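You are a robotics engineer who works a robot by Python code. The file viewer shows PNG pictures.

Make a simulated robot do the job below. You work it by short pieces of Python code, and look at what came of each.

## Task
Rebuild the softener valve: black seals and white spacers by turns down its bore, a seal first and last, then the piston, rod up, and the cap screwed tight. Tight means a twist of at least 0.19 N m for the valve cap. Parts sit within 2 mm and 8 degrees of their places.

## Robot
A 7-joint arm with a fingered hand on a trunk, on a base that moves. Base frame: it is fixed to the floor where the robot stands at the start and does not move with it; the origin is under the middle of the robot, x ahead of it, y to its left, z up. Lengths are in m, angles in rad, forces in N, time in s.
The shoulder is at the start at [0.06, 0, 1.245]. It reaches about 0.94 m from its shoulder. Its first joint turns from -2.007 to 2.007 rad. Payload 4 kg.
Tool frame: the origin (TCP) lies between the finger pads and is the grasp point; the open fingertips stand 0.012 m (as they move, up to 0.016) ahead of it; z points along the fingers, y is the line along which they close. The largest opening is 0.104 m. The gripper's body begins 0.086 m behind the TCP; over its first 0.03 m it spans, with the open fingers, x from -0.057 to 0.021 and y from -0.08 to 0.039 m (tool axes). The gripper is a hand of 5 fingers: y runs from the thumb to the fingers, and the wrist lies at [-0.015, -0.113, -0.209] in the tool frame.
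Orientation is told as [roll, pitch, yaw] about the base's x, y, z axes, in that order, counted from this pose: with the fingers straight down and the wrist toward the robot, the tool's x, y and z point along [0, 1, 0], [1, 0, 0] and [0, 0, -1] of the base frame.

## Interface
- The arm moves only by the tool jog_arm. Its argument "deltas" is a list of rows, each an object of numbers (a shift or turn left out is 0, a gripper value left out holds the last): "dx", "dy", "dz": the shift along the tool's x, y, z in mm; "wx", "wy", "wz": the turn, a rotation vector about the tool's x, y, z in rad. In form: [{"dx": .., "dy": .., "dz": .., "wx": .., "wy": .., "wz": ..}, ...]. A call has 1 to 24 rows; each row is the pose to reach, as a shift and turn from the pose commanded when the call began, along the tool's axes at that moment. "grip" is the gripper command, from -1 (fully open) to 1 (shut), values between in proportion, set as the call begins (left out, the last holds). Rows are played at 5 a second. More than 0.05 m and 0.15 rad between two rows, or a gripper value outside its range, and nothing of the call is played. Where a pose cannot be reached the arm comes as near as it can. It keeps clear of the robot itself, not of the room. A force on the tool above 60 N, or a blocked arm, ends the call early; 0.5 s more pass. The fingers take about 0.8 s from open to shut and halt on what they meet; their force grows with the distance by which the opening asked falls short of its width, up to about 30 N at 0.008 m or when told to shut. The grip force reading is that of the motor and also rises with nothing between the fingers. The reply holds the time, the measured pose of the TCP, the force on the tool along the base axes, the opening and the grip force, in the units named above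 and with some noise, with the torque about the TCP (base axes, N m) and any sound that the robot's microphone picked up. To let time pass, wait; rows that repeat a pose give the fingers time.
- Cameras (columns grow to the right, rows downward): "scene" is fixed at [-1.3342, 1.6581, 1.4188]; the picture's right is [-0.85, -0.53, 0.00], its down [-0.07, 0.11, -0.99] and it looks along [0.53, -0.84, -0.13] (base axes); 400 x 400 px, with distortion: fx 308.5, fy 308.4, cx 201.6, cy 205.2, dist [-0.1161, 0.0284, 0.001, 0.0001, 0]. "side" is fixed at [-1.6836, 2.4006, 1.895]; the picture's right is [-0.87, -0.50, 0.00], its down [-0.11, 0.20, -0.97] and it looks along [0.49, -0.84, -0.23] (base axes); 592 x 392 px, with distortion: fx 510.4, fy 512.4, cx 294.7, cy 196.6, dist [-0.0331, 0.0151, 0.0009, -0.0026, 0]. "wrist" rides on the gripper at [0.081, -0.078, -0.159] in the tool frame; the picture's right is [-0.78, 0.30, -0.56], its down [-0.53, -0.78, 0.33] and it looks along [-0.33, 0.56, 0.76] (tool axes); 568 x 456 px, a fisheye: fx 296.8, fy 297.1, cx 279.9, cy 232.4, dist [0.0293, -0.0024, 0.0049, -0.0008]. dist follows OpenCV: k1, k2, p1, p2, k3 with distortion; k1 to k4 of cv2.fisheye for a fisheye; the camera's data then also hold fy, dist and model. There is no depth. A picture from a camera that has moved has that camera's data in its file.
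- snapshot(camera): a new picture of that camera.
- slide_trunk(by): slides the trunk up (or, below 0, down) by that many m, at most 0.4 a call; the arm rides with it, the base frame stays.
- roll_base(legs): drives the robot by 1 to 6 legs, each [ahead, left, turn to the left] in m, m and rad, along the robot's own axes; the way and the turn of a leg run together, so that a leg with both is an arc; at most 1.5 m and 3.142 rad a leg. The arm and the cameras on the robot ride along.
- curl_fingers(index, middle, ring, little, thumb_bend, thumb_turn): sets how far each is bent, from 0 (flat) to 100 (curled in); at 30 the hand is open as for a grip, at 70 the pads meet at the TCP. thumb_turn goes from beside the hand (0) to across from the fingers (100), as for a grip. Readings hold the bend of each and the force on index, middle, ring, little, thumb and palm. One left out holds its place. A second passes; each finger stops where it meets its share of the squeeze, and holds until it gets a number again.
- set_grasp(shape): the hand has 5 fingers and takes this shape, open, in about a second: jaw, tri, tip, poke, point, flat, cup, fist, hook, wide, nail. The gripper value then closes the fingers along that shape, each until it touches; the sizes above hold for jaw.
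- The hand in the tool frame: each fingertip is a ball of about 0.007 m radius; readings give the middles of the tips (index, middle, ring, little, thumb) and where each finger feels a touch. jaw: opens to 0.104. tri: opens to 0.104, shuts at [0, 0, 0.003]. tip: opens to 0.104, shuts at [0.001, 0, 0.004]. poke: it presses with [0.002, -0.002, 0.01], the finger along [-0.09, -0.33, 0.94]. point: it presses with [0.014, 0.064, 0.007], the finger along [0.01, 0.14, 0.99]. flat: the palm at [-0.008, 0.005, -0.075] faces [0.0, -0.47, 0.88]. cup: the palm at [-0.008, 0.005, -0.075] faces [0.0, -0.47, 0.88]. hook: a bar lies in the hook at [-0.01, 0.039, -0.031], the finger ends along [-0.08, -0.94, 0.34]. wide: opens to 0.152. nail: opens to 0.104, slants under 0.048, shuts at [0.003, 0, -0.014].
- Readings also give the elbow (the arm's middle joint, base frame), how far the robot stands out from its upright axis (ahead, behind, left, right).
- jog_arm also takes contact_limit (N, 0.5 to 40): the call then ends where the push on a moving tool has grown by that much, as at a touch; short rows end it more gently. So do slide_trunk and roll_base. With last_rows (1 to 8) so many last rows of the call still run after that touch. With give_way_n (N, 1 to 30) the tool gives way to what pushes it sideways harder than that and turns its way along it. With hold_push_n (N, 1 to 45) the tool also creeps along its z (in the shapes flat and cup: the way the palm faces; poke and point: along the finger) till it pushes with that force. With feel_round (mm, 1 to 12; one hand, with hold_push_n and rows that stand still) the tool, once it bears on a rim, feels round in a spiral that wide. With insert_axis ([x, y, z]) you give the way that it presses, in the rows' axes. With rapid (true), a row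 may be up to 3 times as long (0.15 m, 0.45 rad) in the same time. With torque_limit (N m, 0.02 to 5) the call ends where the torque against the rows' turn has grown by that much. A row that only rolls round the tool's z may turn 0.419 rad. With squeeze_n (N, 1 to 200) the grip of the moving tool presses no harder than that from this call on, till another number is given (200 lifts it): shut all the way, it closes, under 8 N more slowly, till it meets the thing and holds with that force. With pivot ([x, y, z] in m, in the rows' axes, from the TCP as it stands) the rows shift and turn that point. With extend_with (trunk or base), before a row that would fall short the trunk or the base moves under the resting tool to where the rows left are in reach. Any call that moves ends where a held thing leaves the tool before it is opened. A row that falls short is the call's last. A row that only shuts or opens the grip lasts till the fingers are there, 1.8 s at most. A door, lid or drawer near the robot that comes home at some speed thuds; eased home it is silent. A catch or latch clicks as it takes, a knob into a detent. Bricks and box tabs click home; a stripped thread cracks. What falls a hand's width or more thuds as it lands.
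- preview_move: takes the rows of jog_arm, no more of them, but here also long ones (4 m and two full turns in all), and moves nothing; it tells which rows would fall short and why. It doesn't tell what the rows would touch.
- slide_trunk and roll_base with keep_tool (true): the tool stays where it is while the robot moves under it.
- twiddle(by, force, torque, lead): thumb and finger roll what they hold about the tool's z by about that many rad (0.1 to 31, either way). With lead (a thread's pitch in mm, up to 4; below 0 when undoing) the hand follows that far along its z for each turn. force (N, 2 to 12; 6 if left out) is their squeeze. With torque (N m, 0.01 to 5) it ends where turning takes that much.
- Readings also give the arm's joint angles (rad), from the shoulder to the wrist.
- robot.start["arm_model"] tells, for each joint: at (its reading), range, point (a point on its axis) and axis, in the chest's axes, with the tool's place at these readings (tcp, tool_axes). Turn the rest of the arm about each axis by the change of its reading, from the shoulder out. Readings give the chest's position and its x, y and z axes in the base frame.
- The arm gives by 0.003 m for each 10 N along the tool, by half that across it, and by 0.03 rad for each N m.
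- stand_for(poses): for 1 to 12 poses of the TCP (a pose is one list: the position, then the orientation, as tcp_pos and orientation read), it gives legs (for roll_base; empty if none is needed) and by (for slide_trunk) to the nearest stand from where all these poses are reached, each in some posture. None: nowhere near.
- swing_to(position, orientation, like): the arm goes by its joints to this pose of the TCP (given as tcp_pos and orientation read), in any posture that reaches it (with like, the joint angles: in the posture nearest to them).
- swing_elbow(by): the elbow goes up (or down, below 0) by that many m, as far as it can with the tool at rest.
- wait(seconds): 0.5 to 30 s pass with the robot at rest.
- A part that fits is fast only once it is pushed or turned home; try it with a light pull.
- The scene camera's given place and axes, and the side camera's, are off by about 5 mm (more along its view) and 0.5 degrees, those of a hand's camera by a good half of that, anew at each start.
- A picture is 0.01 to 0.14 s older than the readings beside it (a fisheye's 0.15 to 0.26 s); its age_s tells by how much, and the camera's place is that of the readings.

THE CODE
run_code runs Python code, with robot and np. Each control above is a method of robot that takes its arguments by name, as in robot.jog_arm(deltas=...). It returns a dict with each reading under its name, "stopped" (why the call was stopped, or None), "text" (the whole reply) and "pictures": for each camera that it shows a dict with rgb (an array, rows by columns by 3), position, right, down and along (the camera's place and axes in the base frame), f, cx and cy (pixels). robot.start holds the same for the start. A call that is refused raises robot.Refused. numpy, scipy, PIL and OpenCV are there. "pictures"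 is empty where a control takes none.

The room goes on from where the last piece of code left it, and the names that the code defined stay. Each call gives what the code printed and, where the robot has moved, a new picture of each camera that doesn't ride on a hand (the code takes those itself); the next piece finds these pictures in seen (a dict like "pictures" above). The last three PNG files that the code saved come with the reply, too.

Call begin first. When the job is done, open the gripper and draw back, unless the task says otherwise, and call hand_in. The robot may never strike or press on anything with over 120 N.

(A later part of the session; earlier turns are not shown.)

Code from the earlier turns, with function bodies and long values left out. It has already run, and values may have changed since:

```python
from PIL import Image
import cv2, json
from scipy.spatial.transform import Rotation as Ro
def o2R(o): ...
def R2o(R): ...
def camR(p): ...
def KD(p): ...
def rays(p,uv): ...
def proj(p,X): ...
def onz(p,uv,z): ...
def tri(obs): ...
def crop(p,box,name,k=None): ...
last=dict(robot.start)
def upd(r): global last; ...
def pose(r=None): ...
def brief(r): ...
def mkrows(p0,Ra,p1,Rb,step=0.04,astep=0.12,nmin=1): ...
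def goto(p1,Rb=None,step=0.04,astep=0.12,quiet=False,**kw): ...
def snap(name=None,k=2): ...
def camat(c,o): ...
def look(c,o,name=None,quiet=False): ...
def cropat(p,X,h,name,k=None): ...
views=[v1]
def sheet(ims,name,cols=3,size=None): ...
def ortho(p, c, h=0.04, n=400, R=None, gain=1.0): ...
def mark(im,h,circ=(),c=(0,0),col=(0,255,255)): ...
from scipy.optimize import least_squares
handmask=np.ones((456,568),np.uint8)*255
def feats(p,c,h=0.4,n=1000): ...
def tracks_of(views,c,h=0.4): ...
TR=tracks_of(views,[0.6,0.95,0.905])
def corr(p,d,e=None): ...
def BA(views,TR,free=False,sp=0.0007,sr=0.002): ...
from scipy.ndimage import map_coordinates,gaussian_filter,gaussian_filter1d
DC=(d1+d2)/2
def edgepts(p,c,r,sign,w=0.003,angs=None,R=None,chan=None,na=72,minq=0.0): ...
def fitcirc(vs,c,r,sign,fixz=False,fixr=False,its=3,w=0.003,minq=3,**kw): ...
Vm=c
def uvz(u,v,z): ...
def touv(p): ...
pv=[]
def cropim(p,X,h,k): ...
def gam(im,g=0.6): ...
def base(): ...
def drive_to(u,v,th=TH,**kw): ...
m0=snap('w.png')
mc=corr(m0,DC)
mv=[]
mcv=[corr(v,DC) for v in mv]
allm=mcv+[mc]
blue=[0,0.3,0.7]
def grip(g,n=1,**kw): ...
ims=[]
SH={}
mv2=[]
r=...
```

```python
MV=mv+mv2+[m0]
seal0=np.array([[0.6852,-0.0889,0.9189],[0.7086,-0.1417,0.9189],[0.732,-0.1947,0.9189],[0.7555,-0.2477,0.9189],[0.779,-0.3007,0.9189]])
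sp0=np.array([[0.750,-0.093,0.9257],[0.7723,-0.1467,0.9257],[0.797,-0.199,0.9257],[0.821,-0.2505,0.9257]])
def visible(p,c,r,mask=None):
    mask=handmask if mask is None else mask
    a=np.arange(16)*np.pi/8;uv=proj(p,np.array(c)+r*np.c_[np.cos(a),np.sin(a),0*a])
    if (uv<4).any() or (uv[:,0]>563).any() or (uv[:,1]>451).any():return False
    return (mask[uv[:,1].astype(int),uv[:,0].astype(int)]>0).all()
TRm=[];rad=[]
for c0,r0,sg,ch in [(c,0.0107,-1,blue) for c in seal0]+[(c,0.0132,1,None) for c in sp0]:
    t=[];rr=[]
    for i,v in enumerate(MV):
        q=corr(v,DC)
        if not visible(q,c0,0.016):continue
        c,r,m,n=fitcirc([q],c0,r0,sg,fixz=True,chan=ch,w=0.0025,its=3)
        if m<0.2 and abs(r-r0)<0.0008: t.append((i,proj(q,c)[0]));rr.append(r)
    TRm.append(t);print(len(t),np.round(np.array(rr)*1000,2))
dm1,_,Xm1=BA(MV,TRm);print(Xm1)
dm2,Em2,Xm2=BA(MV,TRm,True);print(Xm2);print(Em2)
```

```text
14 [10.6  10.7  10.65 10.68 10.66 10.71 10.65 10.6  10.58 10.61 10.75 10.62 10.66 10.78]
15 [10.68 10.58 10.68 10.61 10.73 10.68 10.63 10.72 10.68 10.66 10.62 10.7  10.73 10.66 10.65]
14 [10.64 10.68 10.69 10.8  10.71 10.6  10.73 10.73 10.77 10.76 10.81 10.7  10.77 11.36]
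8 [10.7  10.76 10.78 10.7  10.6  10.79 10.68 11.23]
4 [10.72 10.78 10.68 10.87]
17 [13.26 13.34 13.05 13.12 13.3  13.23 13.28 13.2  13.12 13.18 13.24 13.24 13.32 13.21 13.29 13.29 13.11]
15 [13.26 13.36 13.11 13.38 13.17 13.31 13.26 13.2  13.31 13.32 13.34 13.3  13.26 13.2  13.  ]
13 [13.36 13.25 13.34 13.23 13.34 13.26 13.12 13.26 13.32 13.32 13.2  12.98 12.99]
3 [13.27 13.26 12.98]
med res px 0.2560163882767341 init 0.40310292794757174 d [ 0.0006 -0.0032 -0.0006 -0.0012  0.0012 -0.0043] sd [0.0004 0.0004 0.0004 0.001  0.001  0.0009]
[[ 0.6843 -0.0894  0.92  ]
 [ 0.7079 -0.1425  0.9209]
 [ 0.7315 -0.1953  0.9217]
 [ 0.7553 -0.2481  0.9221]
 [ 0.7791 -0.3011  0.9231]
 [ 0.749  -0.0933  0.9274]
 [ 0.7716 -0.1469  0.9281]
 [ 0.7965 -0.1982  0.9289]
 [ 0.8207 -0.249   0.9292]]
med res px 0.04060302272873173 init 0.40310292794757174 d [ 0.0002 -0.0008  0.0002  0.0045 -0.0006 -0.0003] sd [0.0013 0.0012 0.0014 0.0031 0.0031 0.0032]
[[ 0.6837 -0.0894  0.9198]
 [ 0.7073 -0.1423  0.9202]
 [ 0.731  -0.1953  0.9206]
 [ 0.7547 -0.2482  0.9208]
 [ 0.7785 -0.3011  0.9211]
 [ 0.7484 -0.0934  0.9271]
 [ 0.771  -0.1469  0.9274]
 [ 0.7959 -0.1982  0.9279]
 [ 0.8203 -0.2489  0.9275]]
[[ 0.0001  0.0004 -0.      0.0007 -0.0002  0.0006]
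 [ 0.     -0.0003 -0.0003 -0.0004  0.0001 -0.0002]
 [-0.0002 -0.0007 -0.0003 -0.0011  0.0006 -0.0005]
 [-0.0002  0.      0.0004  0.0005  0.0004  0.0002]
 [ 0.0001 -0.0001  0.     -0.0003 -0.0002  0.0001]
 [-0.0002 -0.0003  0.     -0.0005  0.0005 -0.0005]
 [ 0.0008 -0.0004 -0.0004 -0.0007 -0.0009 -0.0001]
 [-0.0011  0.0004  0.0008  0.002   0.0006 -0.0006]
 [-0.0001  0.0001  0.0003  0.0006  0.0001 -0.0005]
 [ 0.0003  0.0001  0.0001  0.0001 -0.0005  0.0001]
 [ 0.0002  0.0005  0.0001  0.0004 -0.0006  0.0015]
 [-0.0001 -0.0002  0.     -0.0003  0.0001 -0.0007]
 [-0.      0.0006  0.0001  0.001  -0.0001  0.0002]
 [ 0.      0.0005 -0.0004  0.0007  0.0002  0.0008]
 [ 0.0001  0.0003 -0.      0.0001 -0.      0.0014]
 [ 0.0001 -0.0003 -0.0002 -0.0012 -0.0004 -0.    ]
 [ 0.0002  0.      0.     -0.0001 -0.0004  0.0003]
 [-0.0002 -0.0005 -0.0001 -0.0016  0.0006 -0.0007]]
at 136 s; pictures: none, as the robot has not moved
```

```python
def BA2(sets,sp=0.0005,sr=0.0015):
    info=[];x0=[np.zeros(6)];k=6
    for vs,TR,sig in sets:
        X0=np.array([tri([(vs[i],uv) for i,uv in t])[0] for t in TR]);nv=len(vs)
        ob=[(np.array([a for a,t in enumerate(TR) for i,uv in t if i==j],int),np.array([uv for a,t in enumerate(TR) for i,uv in t if i==j]).reshape(-1,2)) for j in range(nv)]
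        info.append((vs,ob,sig,k,k+6*nv,k+6*nv+X0.size));k+=6*nv+X0.size;x0+=[np.zeros(6*nv),X0.ravel()]
    def f(x):
        o=[x[:6]/[.002,.002,.003,.005,.005,.005]]
        for vs,ob,sig,a,b,c in info:
            E=x[a:b].reshape(-1,6);X=x[b:c].reshape(-1,3)
            for j,v in enumerate(vs):
                if len(ob[j][0]):o.append(((proj(corr(v,x[:6],E[j]),X[ob[j][0]])-ob[j][1])/sig).ravel())
            o.append((E/[sp,sp,sp,sr,sr,sr]).ravel())
        return np.concatenate(o)
    s=least_squares(f,np.concatenate(x0),loss='soft_l1',x_scale=0.001,max_nfev=30)
    cov=np.linalg.inv(s.jac.T@s.jac);print('d',s.x[:6],'sd',np.sqrt(np.diag(cov))[:6])
    return s.x[:6],[(s.x[a:b].reshape(-1,6),s.x[b:c].reshape(-1,3)) for vs,ob,sig,a,b,c in info]
tm=[]
for i,v in enumerate(views):
    q=corr(v,DC);c,r,m,n=fitcirc([q],Vm,0.0197,1,fixz=True,fixr=True,w=0.002)
    if i not in(3,7):tm.append((i,proj(q,c)[0]))
DC2,out=BA2([(views,TR+[tm,tm],0.25),(MV,TRm,0.08)])
print(out[1][1]);print(out[0][1][-1]);print(np.sort(out[0][1][:,2])[:12])
allv=views+pv+MV
Tn_p=np.mean([v['tcp'][1].T@(v['position']-v['tcp'][0]) for v in allv],0)
Tn_R=Ro.from_matrix([v['tcp'][1].T@camR(v) for v in allv]).mean().as_matrix()
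print(Tn_p,Tn_R.T)
```

```text
d [-0.0004 -0.0003  0.0009  0.0048 -0.0017  0.0033] sd [0.0006 0.0005 0.0009 0.0014 0.0013 0.0017]
[[ 0.6837 -0.0889  0.919 ]
 [ 0.7073 -0.1419  0.9192]
 [ 0.7308 -0.1949  0.9194]
 [ 0.7545 -0.2479  0.9194]
 [ 0.7781 -0.301   0.9194]
 [ 0.7484 -0.093   0.9262]
 [ 0.771  -0.1466  0.9263]
 [ 0.7958 -0.1979  0.9266]
 [ 0.82   -0.2488  0.9261]]
[0.4176 0.921  0.9821]
[0.8879 0.8907 0.8937 0.8944 0.8963 0.8964 0.8966 0.8971 0.8972 0.8976 0.9016 0.9041]
[ 0.0809 -0.0783 -0.1592] [[-0.7764  0.296  -0.5564]
 [-0.5346 -0.7769  0.3326]
 [-0.3338  0.5556  0.7615]]
at 136 s; pictures: none, as the robot has not moved
```

```python
DC=DC2
def see(name=None,w=0.5):
    if w: upd(robot.wait(seconds=w))
    p=snap(name);R=camR(p)@Tn_R.T;tp=p['position']-R@Tn_p
    q=corr(p,DC);q['tp']=tp;q['tR']=R;q['r']=last
    global curv;curv=q
    return q
def mv_to(p1,Rb=None,step=0.04,astep=0.12,fresh=True,quiet=True,nmin=1,**kw):
    q=see(w=0) if fresh else curv
    if Rb is None: Rb=q['tR']
    elif np.size(Rb)==3: Rb=o2R(Rb)
    rows=mkrows(q['tp'],q['tR'],p1,Rb,step,astep,nmin)
    if len(rows)>24: raise Exception('too long')
    r=upd(robot.jog_arm(deltas=rows,**kw))
    if not quiet or r['stopped'] or np.linalg.norm(np.array(r['tcp_pos'])-p1)>0.008: brief(r)
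    if np.linalg.norm(np.array(r['tcp_pos'])-p1)>0.012 and not r['stopped']: raise Exception('fell short')
    return r
def servo(p1,Rb,tol=0.0003,n=3,verbose=True,**kw):
    if np.size(Rb)==3: Rb=o2R(Rb)
    p1=np.array(p1,float);mv_to(p1,Rb,**kw)
    for i in range(n+1):
        q=see();e=p1-q['tp'];a=Ro.from_matrix(Rb@q['tR'].T).as_rotvec()
        if verbose:print('  err mm',(e*1000).round(2),'mrad',(a*1000).round(1))
        if (np.abs(e).max()<tol and np.abs(a).max()<0.004) or i==n:break
        mv_to(p1,Rb,fresh=False)
    return q
mv_to([0.72,-0.20,1.05],[0,0,0.42])
r=drive_to(0.01,-0.36,keep_tool=True);print(r['joint angles'])
q=servo([0.6837,-0.0889,0.965],[0,0,0.42]);print(last['joint angles'],last['elbow'])
Image.fromarray(q['rgb']).resize((1136,912),Image.BICUBIC).save('w.png')
for c0 in out[1][1][:2]: print(fitcirc([q],c0,0.0107,-1,fixz=True,chan=blue,w=0.004))
```

```text
t 140.4 p [0.7196, -0.202, 1.0499] o [0.002, -0.005, 0.421] F [0.5, 0.3, 0.0] M [-0.03, 0.01, 0.01] w 0.0983 gf 0.1 ff [0.0, 0.0, 0.1, 0.0, 0.1, 0.0]  
   base [ 0.0051 -0.3623  0.    ] 0.262
[0.609, 0.457, 0.716, 1.395, -0.244, 0.749, -0.086]
  err mm [ 2.55 -0.87 -0.49] mrad [-2.6  3.1 -1.2]
  err mm [-2.1   1.46  0.42] mrad [ 2.  -3.5 -1.2]
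  err mm [ 0.56 -1.61 -0.01] mrad [-0.7  1.7 -1.5]
  err mm [-0.6  -0.71 -1.78] mrad [-0.6  2.3  8.8]
[0.229, 0.49, 0.51, 1.552, -0.459, 0.532, 0.319] [0.3188, -0.3234, 1.3133]
(array([ 0.6839, -0.089 ,  0.919 ]), np.float64(0.010851044624549465), np.float64(0.0867203360386832), 72)
(array([ 0.703 , -0.1375,  0.9192]), np.float64(0.0073451573877631755), np.float64(0.10947816243037958), 11)
at 146 s; pictures: scene, side, w.png
```

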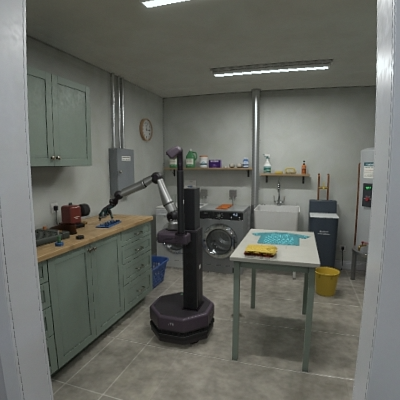

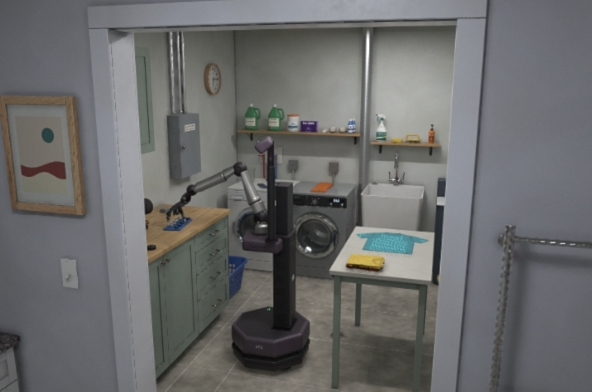

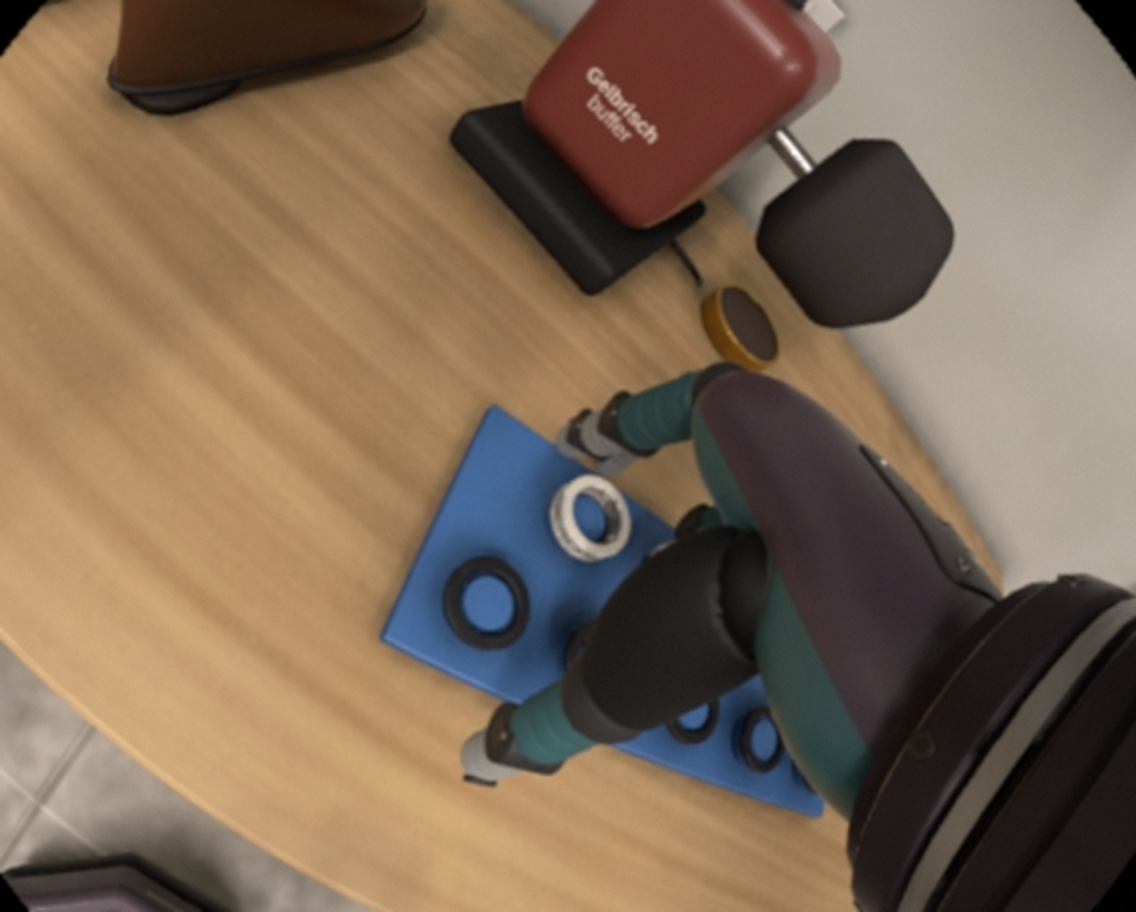

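```python
P1=np.array([0.6839,-0.089,0.919])
def rep(tag):
    q=see();c,r,m,n=fitcirc([q],P1,0.0107,-1,fixz=True,chan=blue,w=0.003)
    print(tag.ljust(10),'camtcp',((q['tp']-[0.6837,-0.0889,0.965])*1000).round(2),'ang',((R2o(q['tR'])-[0,0,0.42])*1000).round(1),'read',((np.array(last['tcp_pos'])-[0.6837,-0.0889,0.965])*1000).round(1),'peg',((c-P1)[:2]*1000).round(2),round(r*1000,2),'px',proj(q,c)[0].round(2),last['joint angles'])
rep('start');rep('wait')
for d in [{}, {}, {'dx':0.5},{'dx':0.5},{'dx':0.5},{'dx':0.5},{'dx':-0.5},{'dx':-0.5},{'dx':-0.5},{'dx':-0.5},{'dy':0.5},{'dy':0.5},{'dy':0.5},{'dy':-0.5},{'dy':-0.5},{'dy':-0.5},{'dz':1},{'dz':1},{'dz':1},{'dz':-1},{'dz':-1},{'dz':-1}]:
    upd(robot.jog_arm(deltas=[d]));rep(str(d))
```

```text
start      camtcp [0.5  0.73 1.78] ang [-0.4 -2.3 -8.6] read [1.  1.2 1.7] peg [-0.02  0.  ] 10.84 px [244.07 301.26] [0.229, 0.49, 0.51, 1.553, -0.459, 0.532, 0.319]
wait       camtcp [0.5  0.73 1.77] ang [-0.4 -2.3 -8.6] read [1.  1.2 1.7] peg [-0.03  0.  ] 10.83 px [244.07 301.26] [0.229, 0.49, 0.51, 1.553, -0.459, 0.532, 0.319]
{}         camtcp [0.5  0.73 1.77] ang [-0.3 -2.3 -8.6] read [1.  1.2 1.7] peg [-0.03 -0.  ] 10.85 px [244.08 301.26] [0.229, 0.49, 0.51, 1.553, -0.459, 0.532, 0.319]
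{}         camtcp [0.49 0.73 1.77] ang [-0.3 -2.3 -8.6] read [1.  1.1 1.7] peg [-0.03  0.01] 10.85 px [244.08 301.26] [0.229, 0.49, 0.51, 1.553, -0.459, 0.532, 0.319]
{'dx': 0.5} camtcp [0.29 1.11 1.97] ang [-0.5 -2.2 -8.5] read [0.8 1.5 1.9] peg [-0.14  0.06] 10.84 px [244.29 301.52] [0.229, 0.49, 0.51, 1.552, -0.461, 0.534, 0.319]
{'dx': 0.5} camtcp [ 1.87  1.19 -0.17] ang [-1.7 -0.4 -6.9] read [-0.5  1.4  0.2] peg [0.77 0.26] 10.67 px [244.86 301.41] [0.227, 0.489, 0.508, 1.553, -0.461, 0.534, 0.321]
{'dx': 0.5} camtcp [1.05 1.59 1.04] ang [ 0.6 -0.4 -6.2] read [-0.1  1.3  0.1] peg [0.44 0.04] 10.78 px [245.17 301.93] [0.225, 0.489, 0.508, 1.552, -0.461, 0.534, 0.323]
{'dx': 0.5} camtcp [1.07 2.09 1.36] ang [ 0.6 -0.5 -6.2] read [-0.1  1.8  0.4] peg [ 0.5  -0.21] 10.8 px [245.6  302.69] [0.223, 0.489, 0.508, 1.552, -0.461, 0.536, 0.323]
{'dx': -0.5} camtcp [0.93 1.72 0.23] ang [-0.9 -1.2 -7.3] read [0.4 1.6 0.3] peg [-0.26 -0.05] 10.75 px [245.24 302.46] [0.225, 0.49, 0.508, 1.552, -0.461, 0.534, 0.323]
{'dx': -0.5} camtcp [0.95 1.71 0.35] ang [-1.  -1.3 -7.3] read [0.4 1.6 0.4] peg [-0.16 -0.15] 10.75 px [245.31 302.5 ] [0.225, 0.49, 0.508, 1.552, -0.461, 0.534, 0.323]
{'dx': -0.5} camtcp [0.94 1.71 0.24] ang [-1.  -1.2 -7.3] read [0.4 1.6 0.4] peg [-0.21 -0.14] 10.76 px [245.33 302.51] [0.225, 0.49, 0.508, 1.552, -0.461, 0.534, 0.323]
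{'dx': -0.5} camtcp [1.43 1.22 0.43] ang [-0.9 -1.2 -7.3] read [0.9 1.2 0.6] peg [-0.28 -0.15] 10.74 px [244.38 302.52] [0.225, 0.492, 0.508, 1.55, -0.461, 0.534, 0.319]
{'dy': 0.5} camtcp [2.85 0.37 0.93] ang [-0.3 -1.8 -8.1] read [2.7 0.8 1.3] peg [ 0.28 -0.1 ] 10.76 px [242.68 302.45] [0.229, 0.492, 0.51, 1.546, -0.457, 0.536, 0.316]
{'dy': 0.5} camtcp [ 3.34  0.8  -0.48] ang [-0.3 -3.  -7.4] read [2.4 0.5 0.1] peg [-0.29  0.75] 10.69 px [242.26 302.68] [0.227, 0.496, 0.508, 1.546, -0.459, 0.534, 0.316]
{'dy': 0.5} camtcp [ 3.32  1.28 -0.49] ang [-0.4 -2.8 -7.4] read [2.4 1.  0.1] peg [-0.05  0.32] 10.76 px [243.2  303.36] [0.225, 0.496, 0.506, 1.545, -0.461, 0.534, 0.318]
{'dy': -0.5} camtcp [1.95 0.07 0.87] ang [ 0.7  0.5 -8. ] read [2.2 1.8 0.1] peg [-0.63 -0.73] 10.74 px [243.06 302.68] [0.227, 0.492, 0.508, 1.546, -0.457, 0.536, 0.316]
{'dy': -0.5} camtcp [1.94 0.08 0.76] ang [ 0.8  0.5 -8. ] read [2.2 1.9 0.1] peg [-0.72 -0.71] 10.73 px [243.05 302.7 ] [0.227, 0.492, 0.508, 1.546, -0.457, 0.536, 0.316]
{'dy': -0.5} camtcp [-0.38  1.03 -0.16] ang [ 0.9 -1.9 -7.3] read [0.1 0.3 0.2] peg [-2.08  0.43] 10.72 px [244.2  301.72] [0.227, 0.49, 0.508, 1.552, -0.459, 0.534, 0.318]
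{'dz': 1}  camtcp [ 1.83 -0.37 -0.9 ] ang [ 0.3 -0.8 -8.5] read [1.2 0.3 0.3] peg [-0.34 -0.59] 10.76 px [243.92 301.49] [0.227, 0.492, 0.506, 1.552, -0.459, 0.532, 0.318]
{'dz': 1}  camtcp [ 0.59 -0.77 -0.33] ang [-0.4 -2.2 -8.4] read [ 1.2 -0.5 -1.8] peg [-0.38 -0.43] 10.81 px [244.09 300.14] [0.229, 0.492, 0.506, 1.555, -0.459, 0.529, 0.318]
{'dz': 1}  camtcp [ 0.84 -0.59 -3.38] ang [-0.4 -1.5 -7.2] read [ 0.1 -0.9 -1.7] peg [-0.53  0.08] 10.75 px [245.32 299.49] [0.229, 0.492, 0.504, 1.559, -0.459, 0.524, 0.319]
{'dz': -1} camtcp [-0.22 -0.08 -1.33] ang [-0.3 -1.  -6.9] read [ 0.6  0.4 -1.3] peg [-1.17  0.  ] 10.77 px [244.93 300.14] [0.227, 0.49, 0.506, 1.557, -0.459, 0.527, 0.318]
{'dz': -1} camtcp [-0.25 -1.08 -0.55] ang [-0.9 -1.3 -7.3] read [ 1.2 -1.8 -0.1] peg [-1.91 -0.39] 10.68 px [243.36 300.24] [0.23, 0.49, 0.508, 1.553, -0.456, 0.531, 0.314]
{'dz': -1} camtcp [ 1.19 -0.58  1.81] ang [ 0.5 -1.2 -8.4] read [ 1.7 -0.1  1.9] peg [ 0.03 -0.61] 10.81 px [243.04 301.04] [0.23, 0.489, 0.508, 1.552, -0.456, 0.534, 0.314]
at 168 s; pictures: scene, side
```

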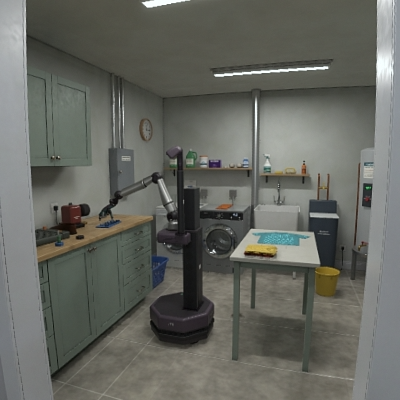

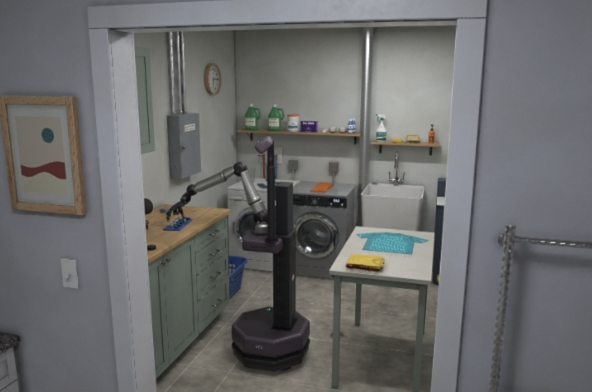

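```python
# seal section from the refined views
rv=[corr(v,DC,e) for v,e in zip(MV,out[1][0])]
def raycirc(p,uv,c,Rc,N=None):
    # signed-free distance of each ray to the circle
    a=np.arange(720)*np.pi/360
    M=np.eye(3) if N is None else N
    C=c+Rc*(np.outer(np.cos(a),M[:,0])+np.outer(np.sin(a),M[:,1]))-p['position']
    d=rays(p,uv);t=d@C.T;D2=(C**2).sum(1)[None]-t**2
    k=D2.argmin(1);i=np.arange(len(d));y0,y1,y2=D2[i,(k-1)%720],D2[i,k],D2[i,(k+1)%720]
    return np.sqrt(np.maximum(y1-(y0-y2)**2/(8*(y0-2*y1+y2)+1e-20),0))
for k in range(3):
    c0=out[1][1][k]-[0,0,0.002];vs=[v for v in rv if visible(v,c0,0.022)]
    c0,r0,_,_=fitcirc(vs,c0,0.019,1,chan=blue,w=0.002)
    E=[edgepts(v,c0,r0,1,0.002,chan=blue,minq=8) for v in vs]
    s=least_squares(lambda x:np.concatenate([(raycirc(v,e[:,:2],x[:3],x[3])-x[4])/0.0002 for v,e in zip(vs,E)]),np.r_[c0,0.016,0.0028],loss='cauchy',x_scale=0.001)
    print(len(vs),s.x*1000,np.median(np.abs(s.fun))*0.2,'peg',out[1][1][k]*1000,fitcirc(vs,out[1][1][k],0.0107,-1,chan=blue,w=0.002))
for k in range(5,8):
    c0=out[1][1][k];vs=[v for v in rv if visible(v,c0,0.022)]
    print(fitcirc(vs,c0,0.0132,1,w=0.002),fitcirc(vs,c0,0.0187,-1,w=0.0012))
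print(fitcirc([corr(v,DC,e) for i,(v,e) in enumerate(zip(views,out[0][0])) if i not in(3,7)],Vm,0.0197,1,w=0.002))
r=grip(-0.05,2,squeeze_n=3);print(r['width'],r['fingertips'])
q=see('w.png')
```

```text
14 [684.1683 -88.8088 917.4237  14.7211   3.9299] 0.0971177411975639 peg [683.7056 -88.8743 919.0342] (array([ 0.6837, -0.0889,  0.9191]), np.float64(0.010676098710317529), np.float64(0.07383675387610637), 1008)
16 [ 707.6919 -141.7917  917.6559   14.468     4.1654] 0.1031929466965148 peg [ 707.2521 -141.8665  919.2362] (array([ 0.7073, -0.1419,  0.9192]), np.float64(0.010682174391921961), np.float64(0.07252211307508596), 1152)
14 [ 731.2394 -194.7772  917.7973   14.3582    4.2356] 0.11488215191036033 peg [ 730.8262 -194.8657  919.3924] (array([ 0.7308, -0.1949,  0.9194]), np.float64(0.010731117284192841), np.float64(0.08093801868910495), 1008)
(array([ 0.7484, -0.093 ,  0.9263]), np.float64(0.013225241090030435), np.float64(0.11568951898528225), 1219) (array([ 0.7484, -0.093 ,  0.9262]), np.float64(0.018735611988006905), np.float64(0.10889833305829934), 1169)
(array([ 0.771 , -0.1466,  0.9264]), np.float64(0.01325527495931668), np.float64(0.11850277241939096), 1074) (array([ 0.771 , -0.1466,  0.9262]), np.float64(0.0187857365372336), np.float64(0.10498834342052496), 1018)
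(array([ 0.7958, -0.1979,  0.9266]), np.float64(0.013226227854117874), np.float64(0.13661730064625477), 932) (array([ 0.796 , -0.1979,  0.9264]), np.float64(0.01880617966489679), np.float64(0.12095957972982005), 901)
(array([0.4177, 0.921 , 0.9822]), np.float64(0.020025590411974502), np.float64(0.14417809518018665), 458)
0.0542 [[0.0085, 0.0336, 0.0044], [-0.0088, 0.0335, 0.0038], [-0.0248, -0.0076, -0.0559], [-0.0361, -0.0077, -0.062], [-0.0001, -0.0352, 0.0034]]
at 170 s; pictures: scene, side, w.png
```

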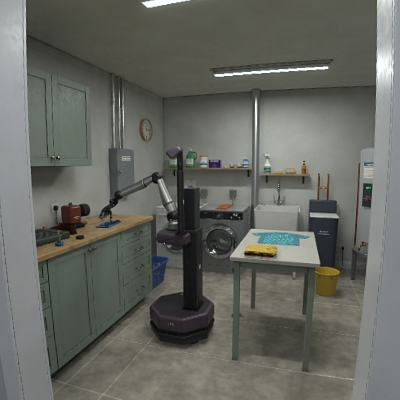

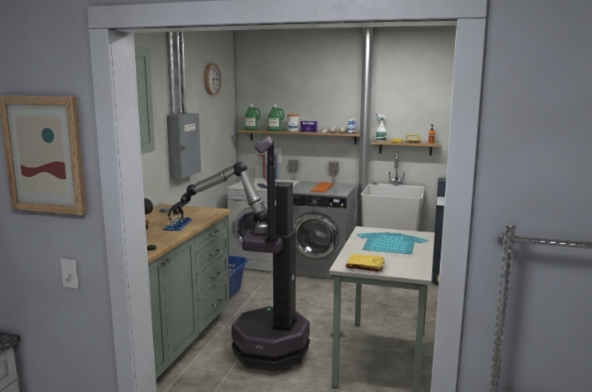

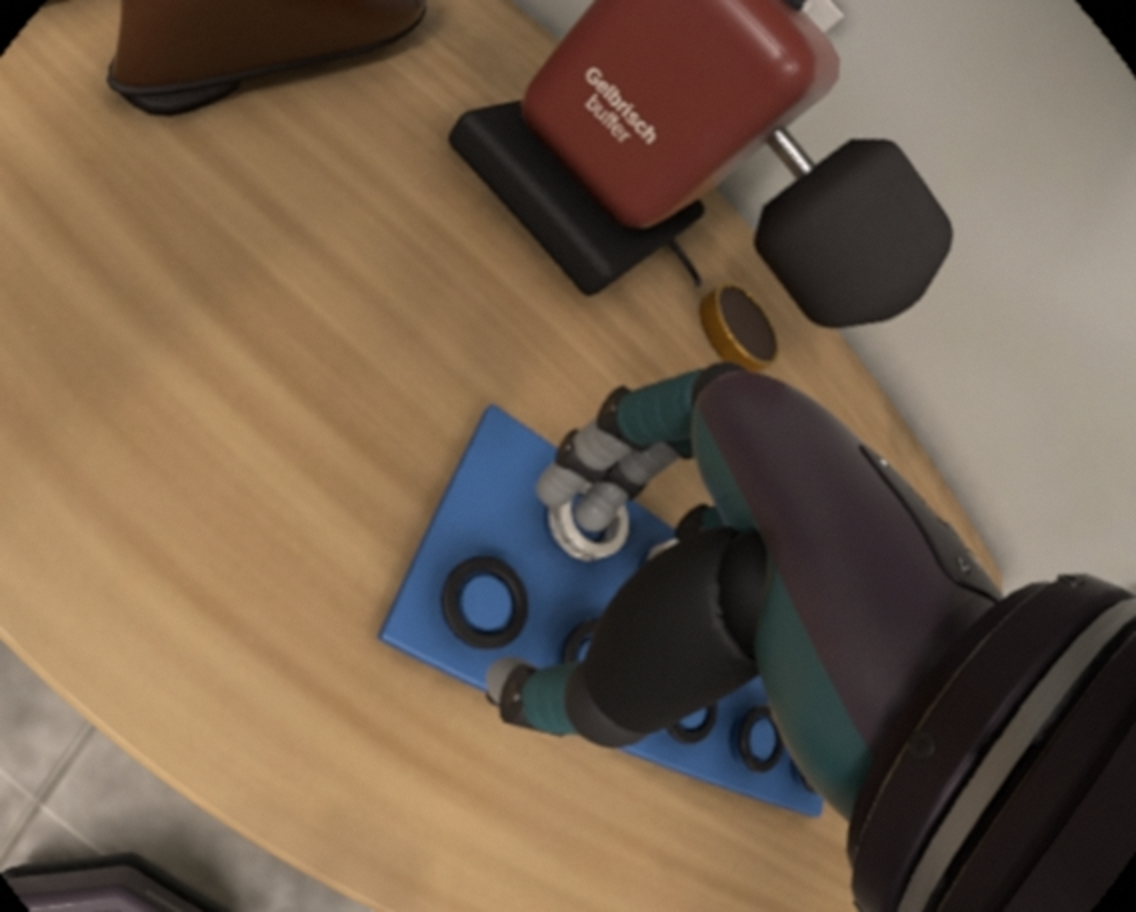

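```python
def totool(q,X): return q['tR'].T@(np.array(X)-q['tp'])
def toworld(q,x): return q['tp']+q['tR']@np.array(x)
def jog(d,n=1,**kw):
    d=np.r_[d,np.zeros(6-len(d))]
    rows=[dict(zip(('dx','dy','dz','wx','wy','wz'),map(float,d*i/n))) for i in range(1,n+1)]
    r=upd(robot.jog_arm(deltas=rows,**kw))
    if r['stopped']: brief(r)
    return r
def level(q,yaw=None):
    o=R2o(q['tR']);Rb=o2R([0,0,o[2] if yaw is None else yaw]);return Ro.from_matrix(q['tR'].T@Rb).as_rotvec()
SRC,SA=0.0146,0.00405
def fit_seal(q,c0,fixz=True,w=0.002,chan=blue,minq=5,tilt=False,angs=None,show=None):
    c=np.array(c0,float);N=np.eye(3)
    for it in range(3):
        e=edgepts(q,c,0.019,1,w if it==0 else 0.0015,chan=chan,minq=minq,R=N,angs=angs)
        def f(x):
            M=Ro.from_rotvec([x[3],x[4],0]).as_matrix() if tilt else None
            return (raycirc(q,e[:,:2],np.r_[x[:2],c0[2] if fixz else x[2]],SRC,M)-SA)/0.00015
        s=least_squares(f,np.r_[c,0,0],loss='cauchy',x_scale=[.001,.001,.001,.05,.05]);c=np.r_[s.x[:2],c0[2] if fixz else s.x[2]]
        if tilt:N=Ro.from_rotvec([s.x[3],s.x[4],0]).as_matrix()
    if show:
        box,k=cropat(q,c,50,show,8);im=np.array(Image.open(show));im=gam(im,0.6).copy()
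        for (u,v),rr in zip(e[:,:2],s.fun): cv2.circle(im,(int((u-box[0]+.5)*k),int((v-box[1]+.5)*k)),2,(0,255,0) if abs(rr)<2 else (255,0,0),-1)
        Image.fromarray(im).save(show)
    return c,np.median(np.abs(s.fun))*0.15,int((np.abs(s.fun)<2).sum()),np.degrees(s.x[3:5])
def loc_seal(q,c0,w=0.004):
    c,r,m,n=fitcirc([q],c0,0.0107,-1,fixz=True,chan=blue,w=w)
    cp,r2,m,n=fitcirc([q],c,0.0107,-1,fixr=True,chan=blue,w=0.0015)
    cs,ms,ns,_=fit_seal(q,cp-[0,0,0.0016])
    cs2,ms2,ns2,_=fit_seal(q,cs,fixz=False)
    print('   peg(tool)',(totool(q,cp)*1000).round(2),'seal',(totool(q,cs)*1000).round(2),'free',(totool(q,cs2)*1000).round(2),'worldz',round(cp[2],4),'res',round(m,2),round(ms,2),n,ns)
    return cp,cs
TGT=np.array([-0.3,0.6,4.2])
q=see();cp,cs=loc_seal(q,P1)
d=totool(q,cs)*1000-TGT;jog(np.r_[d-[0,0,18],level(q,0.42)],n=2)
q=see();cp,cs=loc_seal(q,cp)
d=totool(q,cs)*1000-TGT;jog(d-[0,0,5],n=2,contact_limit=3)
q=see();cp,cs=loc_seal(q,cp);brief(last)
cropat(q,cs,70,'a.png')
```

```text
peg(tool) [ 1.09 -1.78 45.58] seal [ 1.16 -1.26 47.18] free [ 0.62 -0.87 48.35] worldz 0.9212 res 0.08 0.12 72 59
   peg(tool) [-1.54  0.98 22.18] seal [-1.62  1.34 23.78] free [-1.62  1.35 23.8 ] worldz 0.9193 res 0.08 0.1 72 66
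   peg(tool) [ 0.78 -0.19  6.85] seal [0.72 0.2  8.45] free [0.46 0.42 9.01] worldz 0.9194 res 0.06 0.1 72 69
t 173.3 p [0.6848, -0.0897, 0.9267] o [0.0, 0.001, 0.42] F [0.5, 0.1, -0.3] M [-0.04, 0.01, 0.01] w 0.0546 gf 0.1 ff [0.0, 0.0, 0.0, 0.0, 0.0, 0.1]  
   | mean force: [-0.03, -0.43, -0.12]
a.png box (199, 220, 339, 360) k 7
at 173 s; pictures: scene, side, a.png
```

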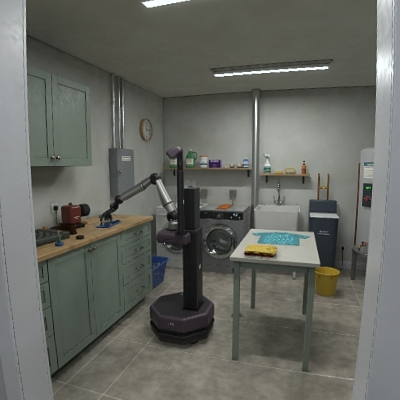

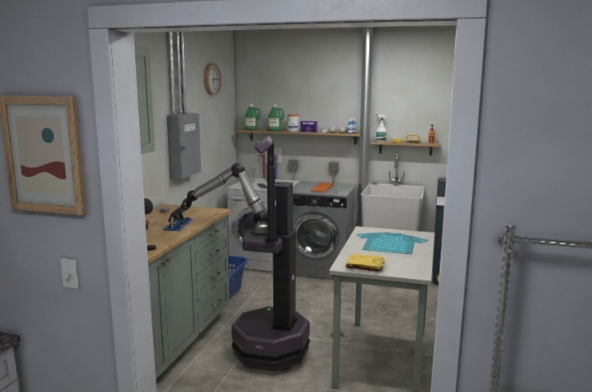

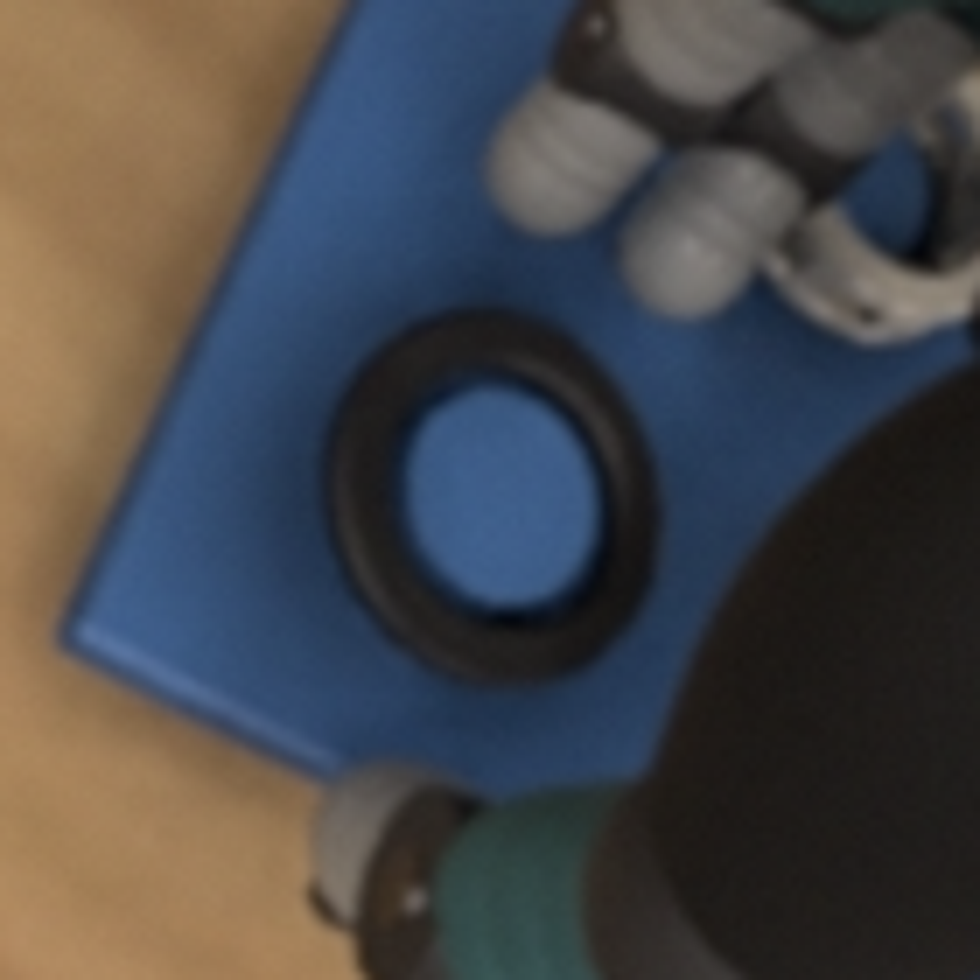

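```python
def drawtips(q,name,c,h=70,k=7,g=0.7,extra=()):
    box,k=cropat(q,c,h,name,k);im=gam(np.array(Image.open(name)),g).copy()
    tips=np.array(q['r']['fingertips'])
    for i,rad in((0,.007),(1,.007),(4,.008)):
        X=toworld(q,tips[i]);d=X-q['position'];d/=np.linalg.norm(d);a=np.cross(d,[0,0,1]);a/=np.linalg.norm(a);b=np.cross(d,a)
        t=np.arange(24)*np.pi/12
        for u,v in proj(q,X+rad*(np.outer(np.cos(t),a)+np.outer(np.sin(t),b))): cv2.circle(im,(int((u-box[0]+.5)*k),int((v-box[1]+.5)*k)),2,(255,255,0),-1)
    for cc,r,col in extra:
        t=np.arange(48)*np.pi/24
        for u,v in proj(q,np.array(cc)+r*np.c_[np.cos(t),np.sin(t),0*t]): cv2.circle(im,(int((u-box[0]+.5)*k),int((v-box[1]+.5)*k)),2,col,-1)
    Image.fromarray(im).save(name)
drawtips(q,'a.png',cs)
d=totool(q,cs)*1000-TGT
jog(d+[0,0,2],n=2,contact_limit=2)
for i in range(7):
    q=see();cp,cs=loc_seal(q,cp);print(last['finger forces'],last['wrist_force'],np.array(last['fingertips'])[[0,1,4],2])
    if max(last['finger forces'])>0.5:break
    jog([0,0,1],contact_limit=2)
print(last['text'])
```

```text
a.png box (199, 220, 339, 360) k 7
t 174.7 p [0.6842, -0.09, 0.9197] o [-0.002, 0.001, 0.42] F [-0.3, -0.4, 0.5] M [-0.02, 0.01, 0.01] w 0.0548 gf 0.2 ff [0.0, 0.4, 0.1, 0.0, 0.0, 0.0] STOP: stopped in row 2: the force on the tool changed by as much as was asked; the commanded pose now lies on the row's line, as far along as the tool got
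   | touch: [-, [-0.0124, 0.0336, 0.012], -, -, -]
   | joints allow a turn about the tool's z of: [2.443, -2.269]
   | stopped in row 2: the force on the tool changed by as much as was asked; the commanded pose now lies on the row's line, as far along as the tool got
   peg(tool) [-0.23 -0.42  1.64] seal [-0.38 -0.04  3.24] free [-0.55  0.11  3.61] worldz 0.92 res 0.06 0.1 72 68
[0.1, 0.1, 0.0, 0.1, 0.0, 0.0] [-1.2, -0.1, 0.3] [0.0044 0.005  0.0034]
   peg(tool) [-0.67  0.41  1.52] seal [-0.75  0.67  3.12] free [-0.92  0.84  3.45] worldz 0.9199 res 0.08 0.09 72 67
[1.1, 0.8, 0.1, 0.0, 0.1, 0.0] [0.1, -0.2, 1.8] [0.0044 0.004  0.0034]
clock: 176.1
tcp_pos: [0.6837, -0.0876, 0.921]
orientation: [0.0, -0.001, 0.42]
wrist_force: [0.1, -0.2, 1.8]
mean force: [-0.39, -0.46, 1.24]
moment: [0.01, -0.02, 0.03]
width: 0.0548
grasp_force: 0.1
shape: tri
bend: [49.0, 49.0, 95.0, 96.0, 49.0, 100.0]
finger forces: [1.1, 0.8, 0.1, 0.0, 0.1, 0.0]
fingertips: [[0.0085, 0.0336, 0.0044], [-0.0091, 0.034, 0.004], [-0.0248, -0.0076, -0.0559], [-0.0361, -0.0077, -0.062], [-0.0001, -0.0352, 0.0034]]
touch: [[0.0122, 0.0365, 0.0121], [-0.0125, 0.0335, 0.0124], -, -, -]
joint angles: [0.183, 0.539, 0.442, 1.613, -0.506, 0.417, 0.363]
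elbow: [0.3313, -0.3182, 1.3048]
trunk travel left (down, up): [-0.585, 0.405]
robot x, y, heading: [0.0947, -0.3497, 0.262]
stands out: [0.705, 0.276, 0.276, 0.276]
chest position: [0.096, -0.3451, 1.0054]
chest axes: [[0.9673, 0.2536, -0.0014], [-0.2536, 0.9673, -0.0007], [0.0012, 0.0011, 1.0]]
at 176 s; pictures: scene, side, a.png
```

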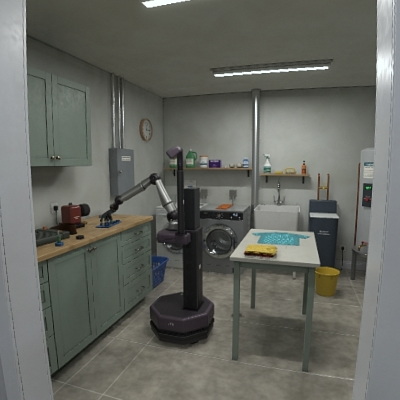

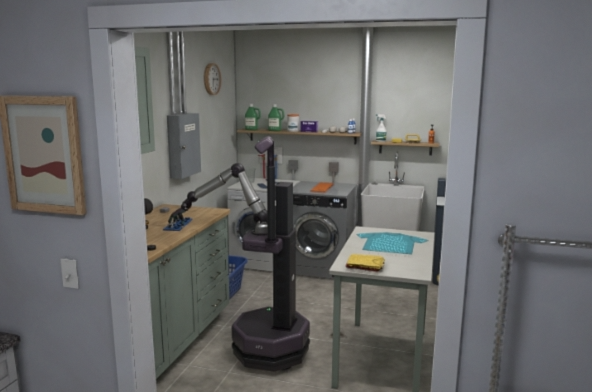

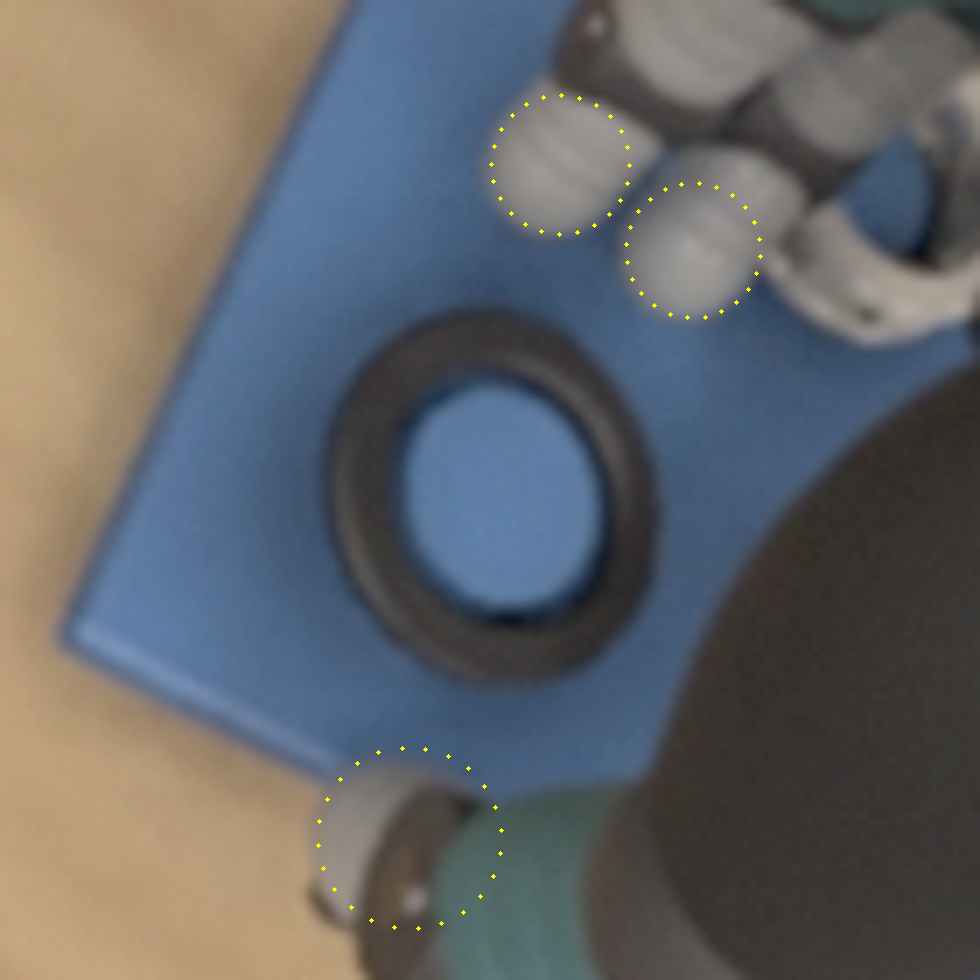

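```python
qtouch=q;cs_touch=totool(q,cs)
jog([0,0,-4])
def linepts(p,A,B,sign,w=0.004,n=30,chan=None,minq=5):
    g=p['rgb'].astype(float);g=g.mean(2) if chan is None else g@np.array(chan,float);g=gaussian_filter(g,0.5)
    A=np.array(A);B=np.array(B);t=(B-A)/np.linalg.norm(B-A);nn=np.array([t[1],-t[0],0]);rs=np.linspace(-w,w,41);o=[]
    for s in np.linspace(0.06,0.94,n):
        P=A+(B-A)*s;uv=proj(p,P+np.outer(rs,nn))
        if (uv<3).any() or (uv[:,0]>564).any() or (uv[:,1]>452).any() or (handmask[uv[:,1].astype(int),uv[:,0].astype(int)]==0).any():continue
        prof=map_coordinates(g,[uv[:,1],uv[:,0]],order=3,prefilter=False);d=np.gradient(prof)/(rs[1]-rs[0])/1000*sign
        k=np.argmax(d)
        if 0<k<40 and d[k]>minq:
            oo=0.5*(d[k-1]-d[k+1])/(d[k-1]-2*d[k]+d[k+1]);o.append(proj(p,P+(rs[k]+oo*(rs[1]-rs[0]))*nn)[0])
    return np.array(o).reshape(-1,2)
v=rv[5+3]
sheet([ortho(rv[i],[0.7566,-0.045,0.906],h=0.04) for i in (0,1,2,3,4,8,14,15)],'a.png',cols=4)
cor=[onz(rv[0],[168,171.5],0.906)[0],onz(rv[0],[97,277],0.906)[0],onz(rv[1],[878-568,442],0.906)[0],onz(rv[3],[313,722-456],0.906)[0]];print(cor)
for A,B in[(cor[0],cor[1]),(cor[3],cor[0]),(cor[2],cor[3])]:
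    t=(B-A)/np.linalg.norm(B-A);nn=np.array([t[1],-t[0],0]);rows_=[]
    for v in rv:
        e=linepts(v,A,B,-1,chan=[-1,0,1])
        if len(e)>8:
            X=onz(v,e,0.906);dd=X-v['position'];sl=(dd@nn)/-dd[:,2];rows_.append((np.median(sl),np.median((X-A)@nn)*1000))
    rows_=np.array(sorted(rows_));print(rows_.T.round(2));ok=rows_[:,0]>0.05
    if ok.sum()>2:print('z above 0.906:',np.polyfit(rows_[ok,0],rows_[ok,1],1))
```

```text
[array([ 0.7549, -0.0258,  0.906 ]), array([ 0.6467, -0.0746,  0.906 ]), array([ 0.7663, -0.3418,  0.906 ]), array([ 0.8725, -0.2916,  0.906 ])]
[[-0.11  0.01  0.11  0.13  0.13  0.19  0.2   0.21  0.27  0.33  0.39  0.44  0.56  0.58  0.65  0.79  0.89]
 [ 1.93  1.41  1.53  1.32  1.46  1.45  1.41  1.51  1.51  1.42  1.51  1.52  1.57  1.84  1.83  2.11  2.06]]
z above 0.906: [0.8608 1.2667]
[[0.28 0.49 0.49 0.49 0.57 0.57 0.57 0.58 0.68 0.69 0.77 0.77 0.88 1.07 1.11 1.2 ]
 [1.06 1.23 1.07 1.24 1.01 1.16 1.04 1.13 1.25 1.6  1.36 1.57 1.83 2.27 1.97 2.14]]
z above 0.906: [1.5009 0.3829]
[[ 0.36  0.52  0.53  0.89  1.11  1.17]
 [-1.52 -0.22 -0.6  -0.62 -0.59  0.06]]
z above 0.906: [ 0.9444 -1.3029]
at 177 s; pictures: scene, side, a.png
```

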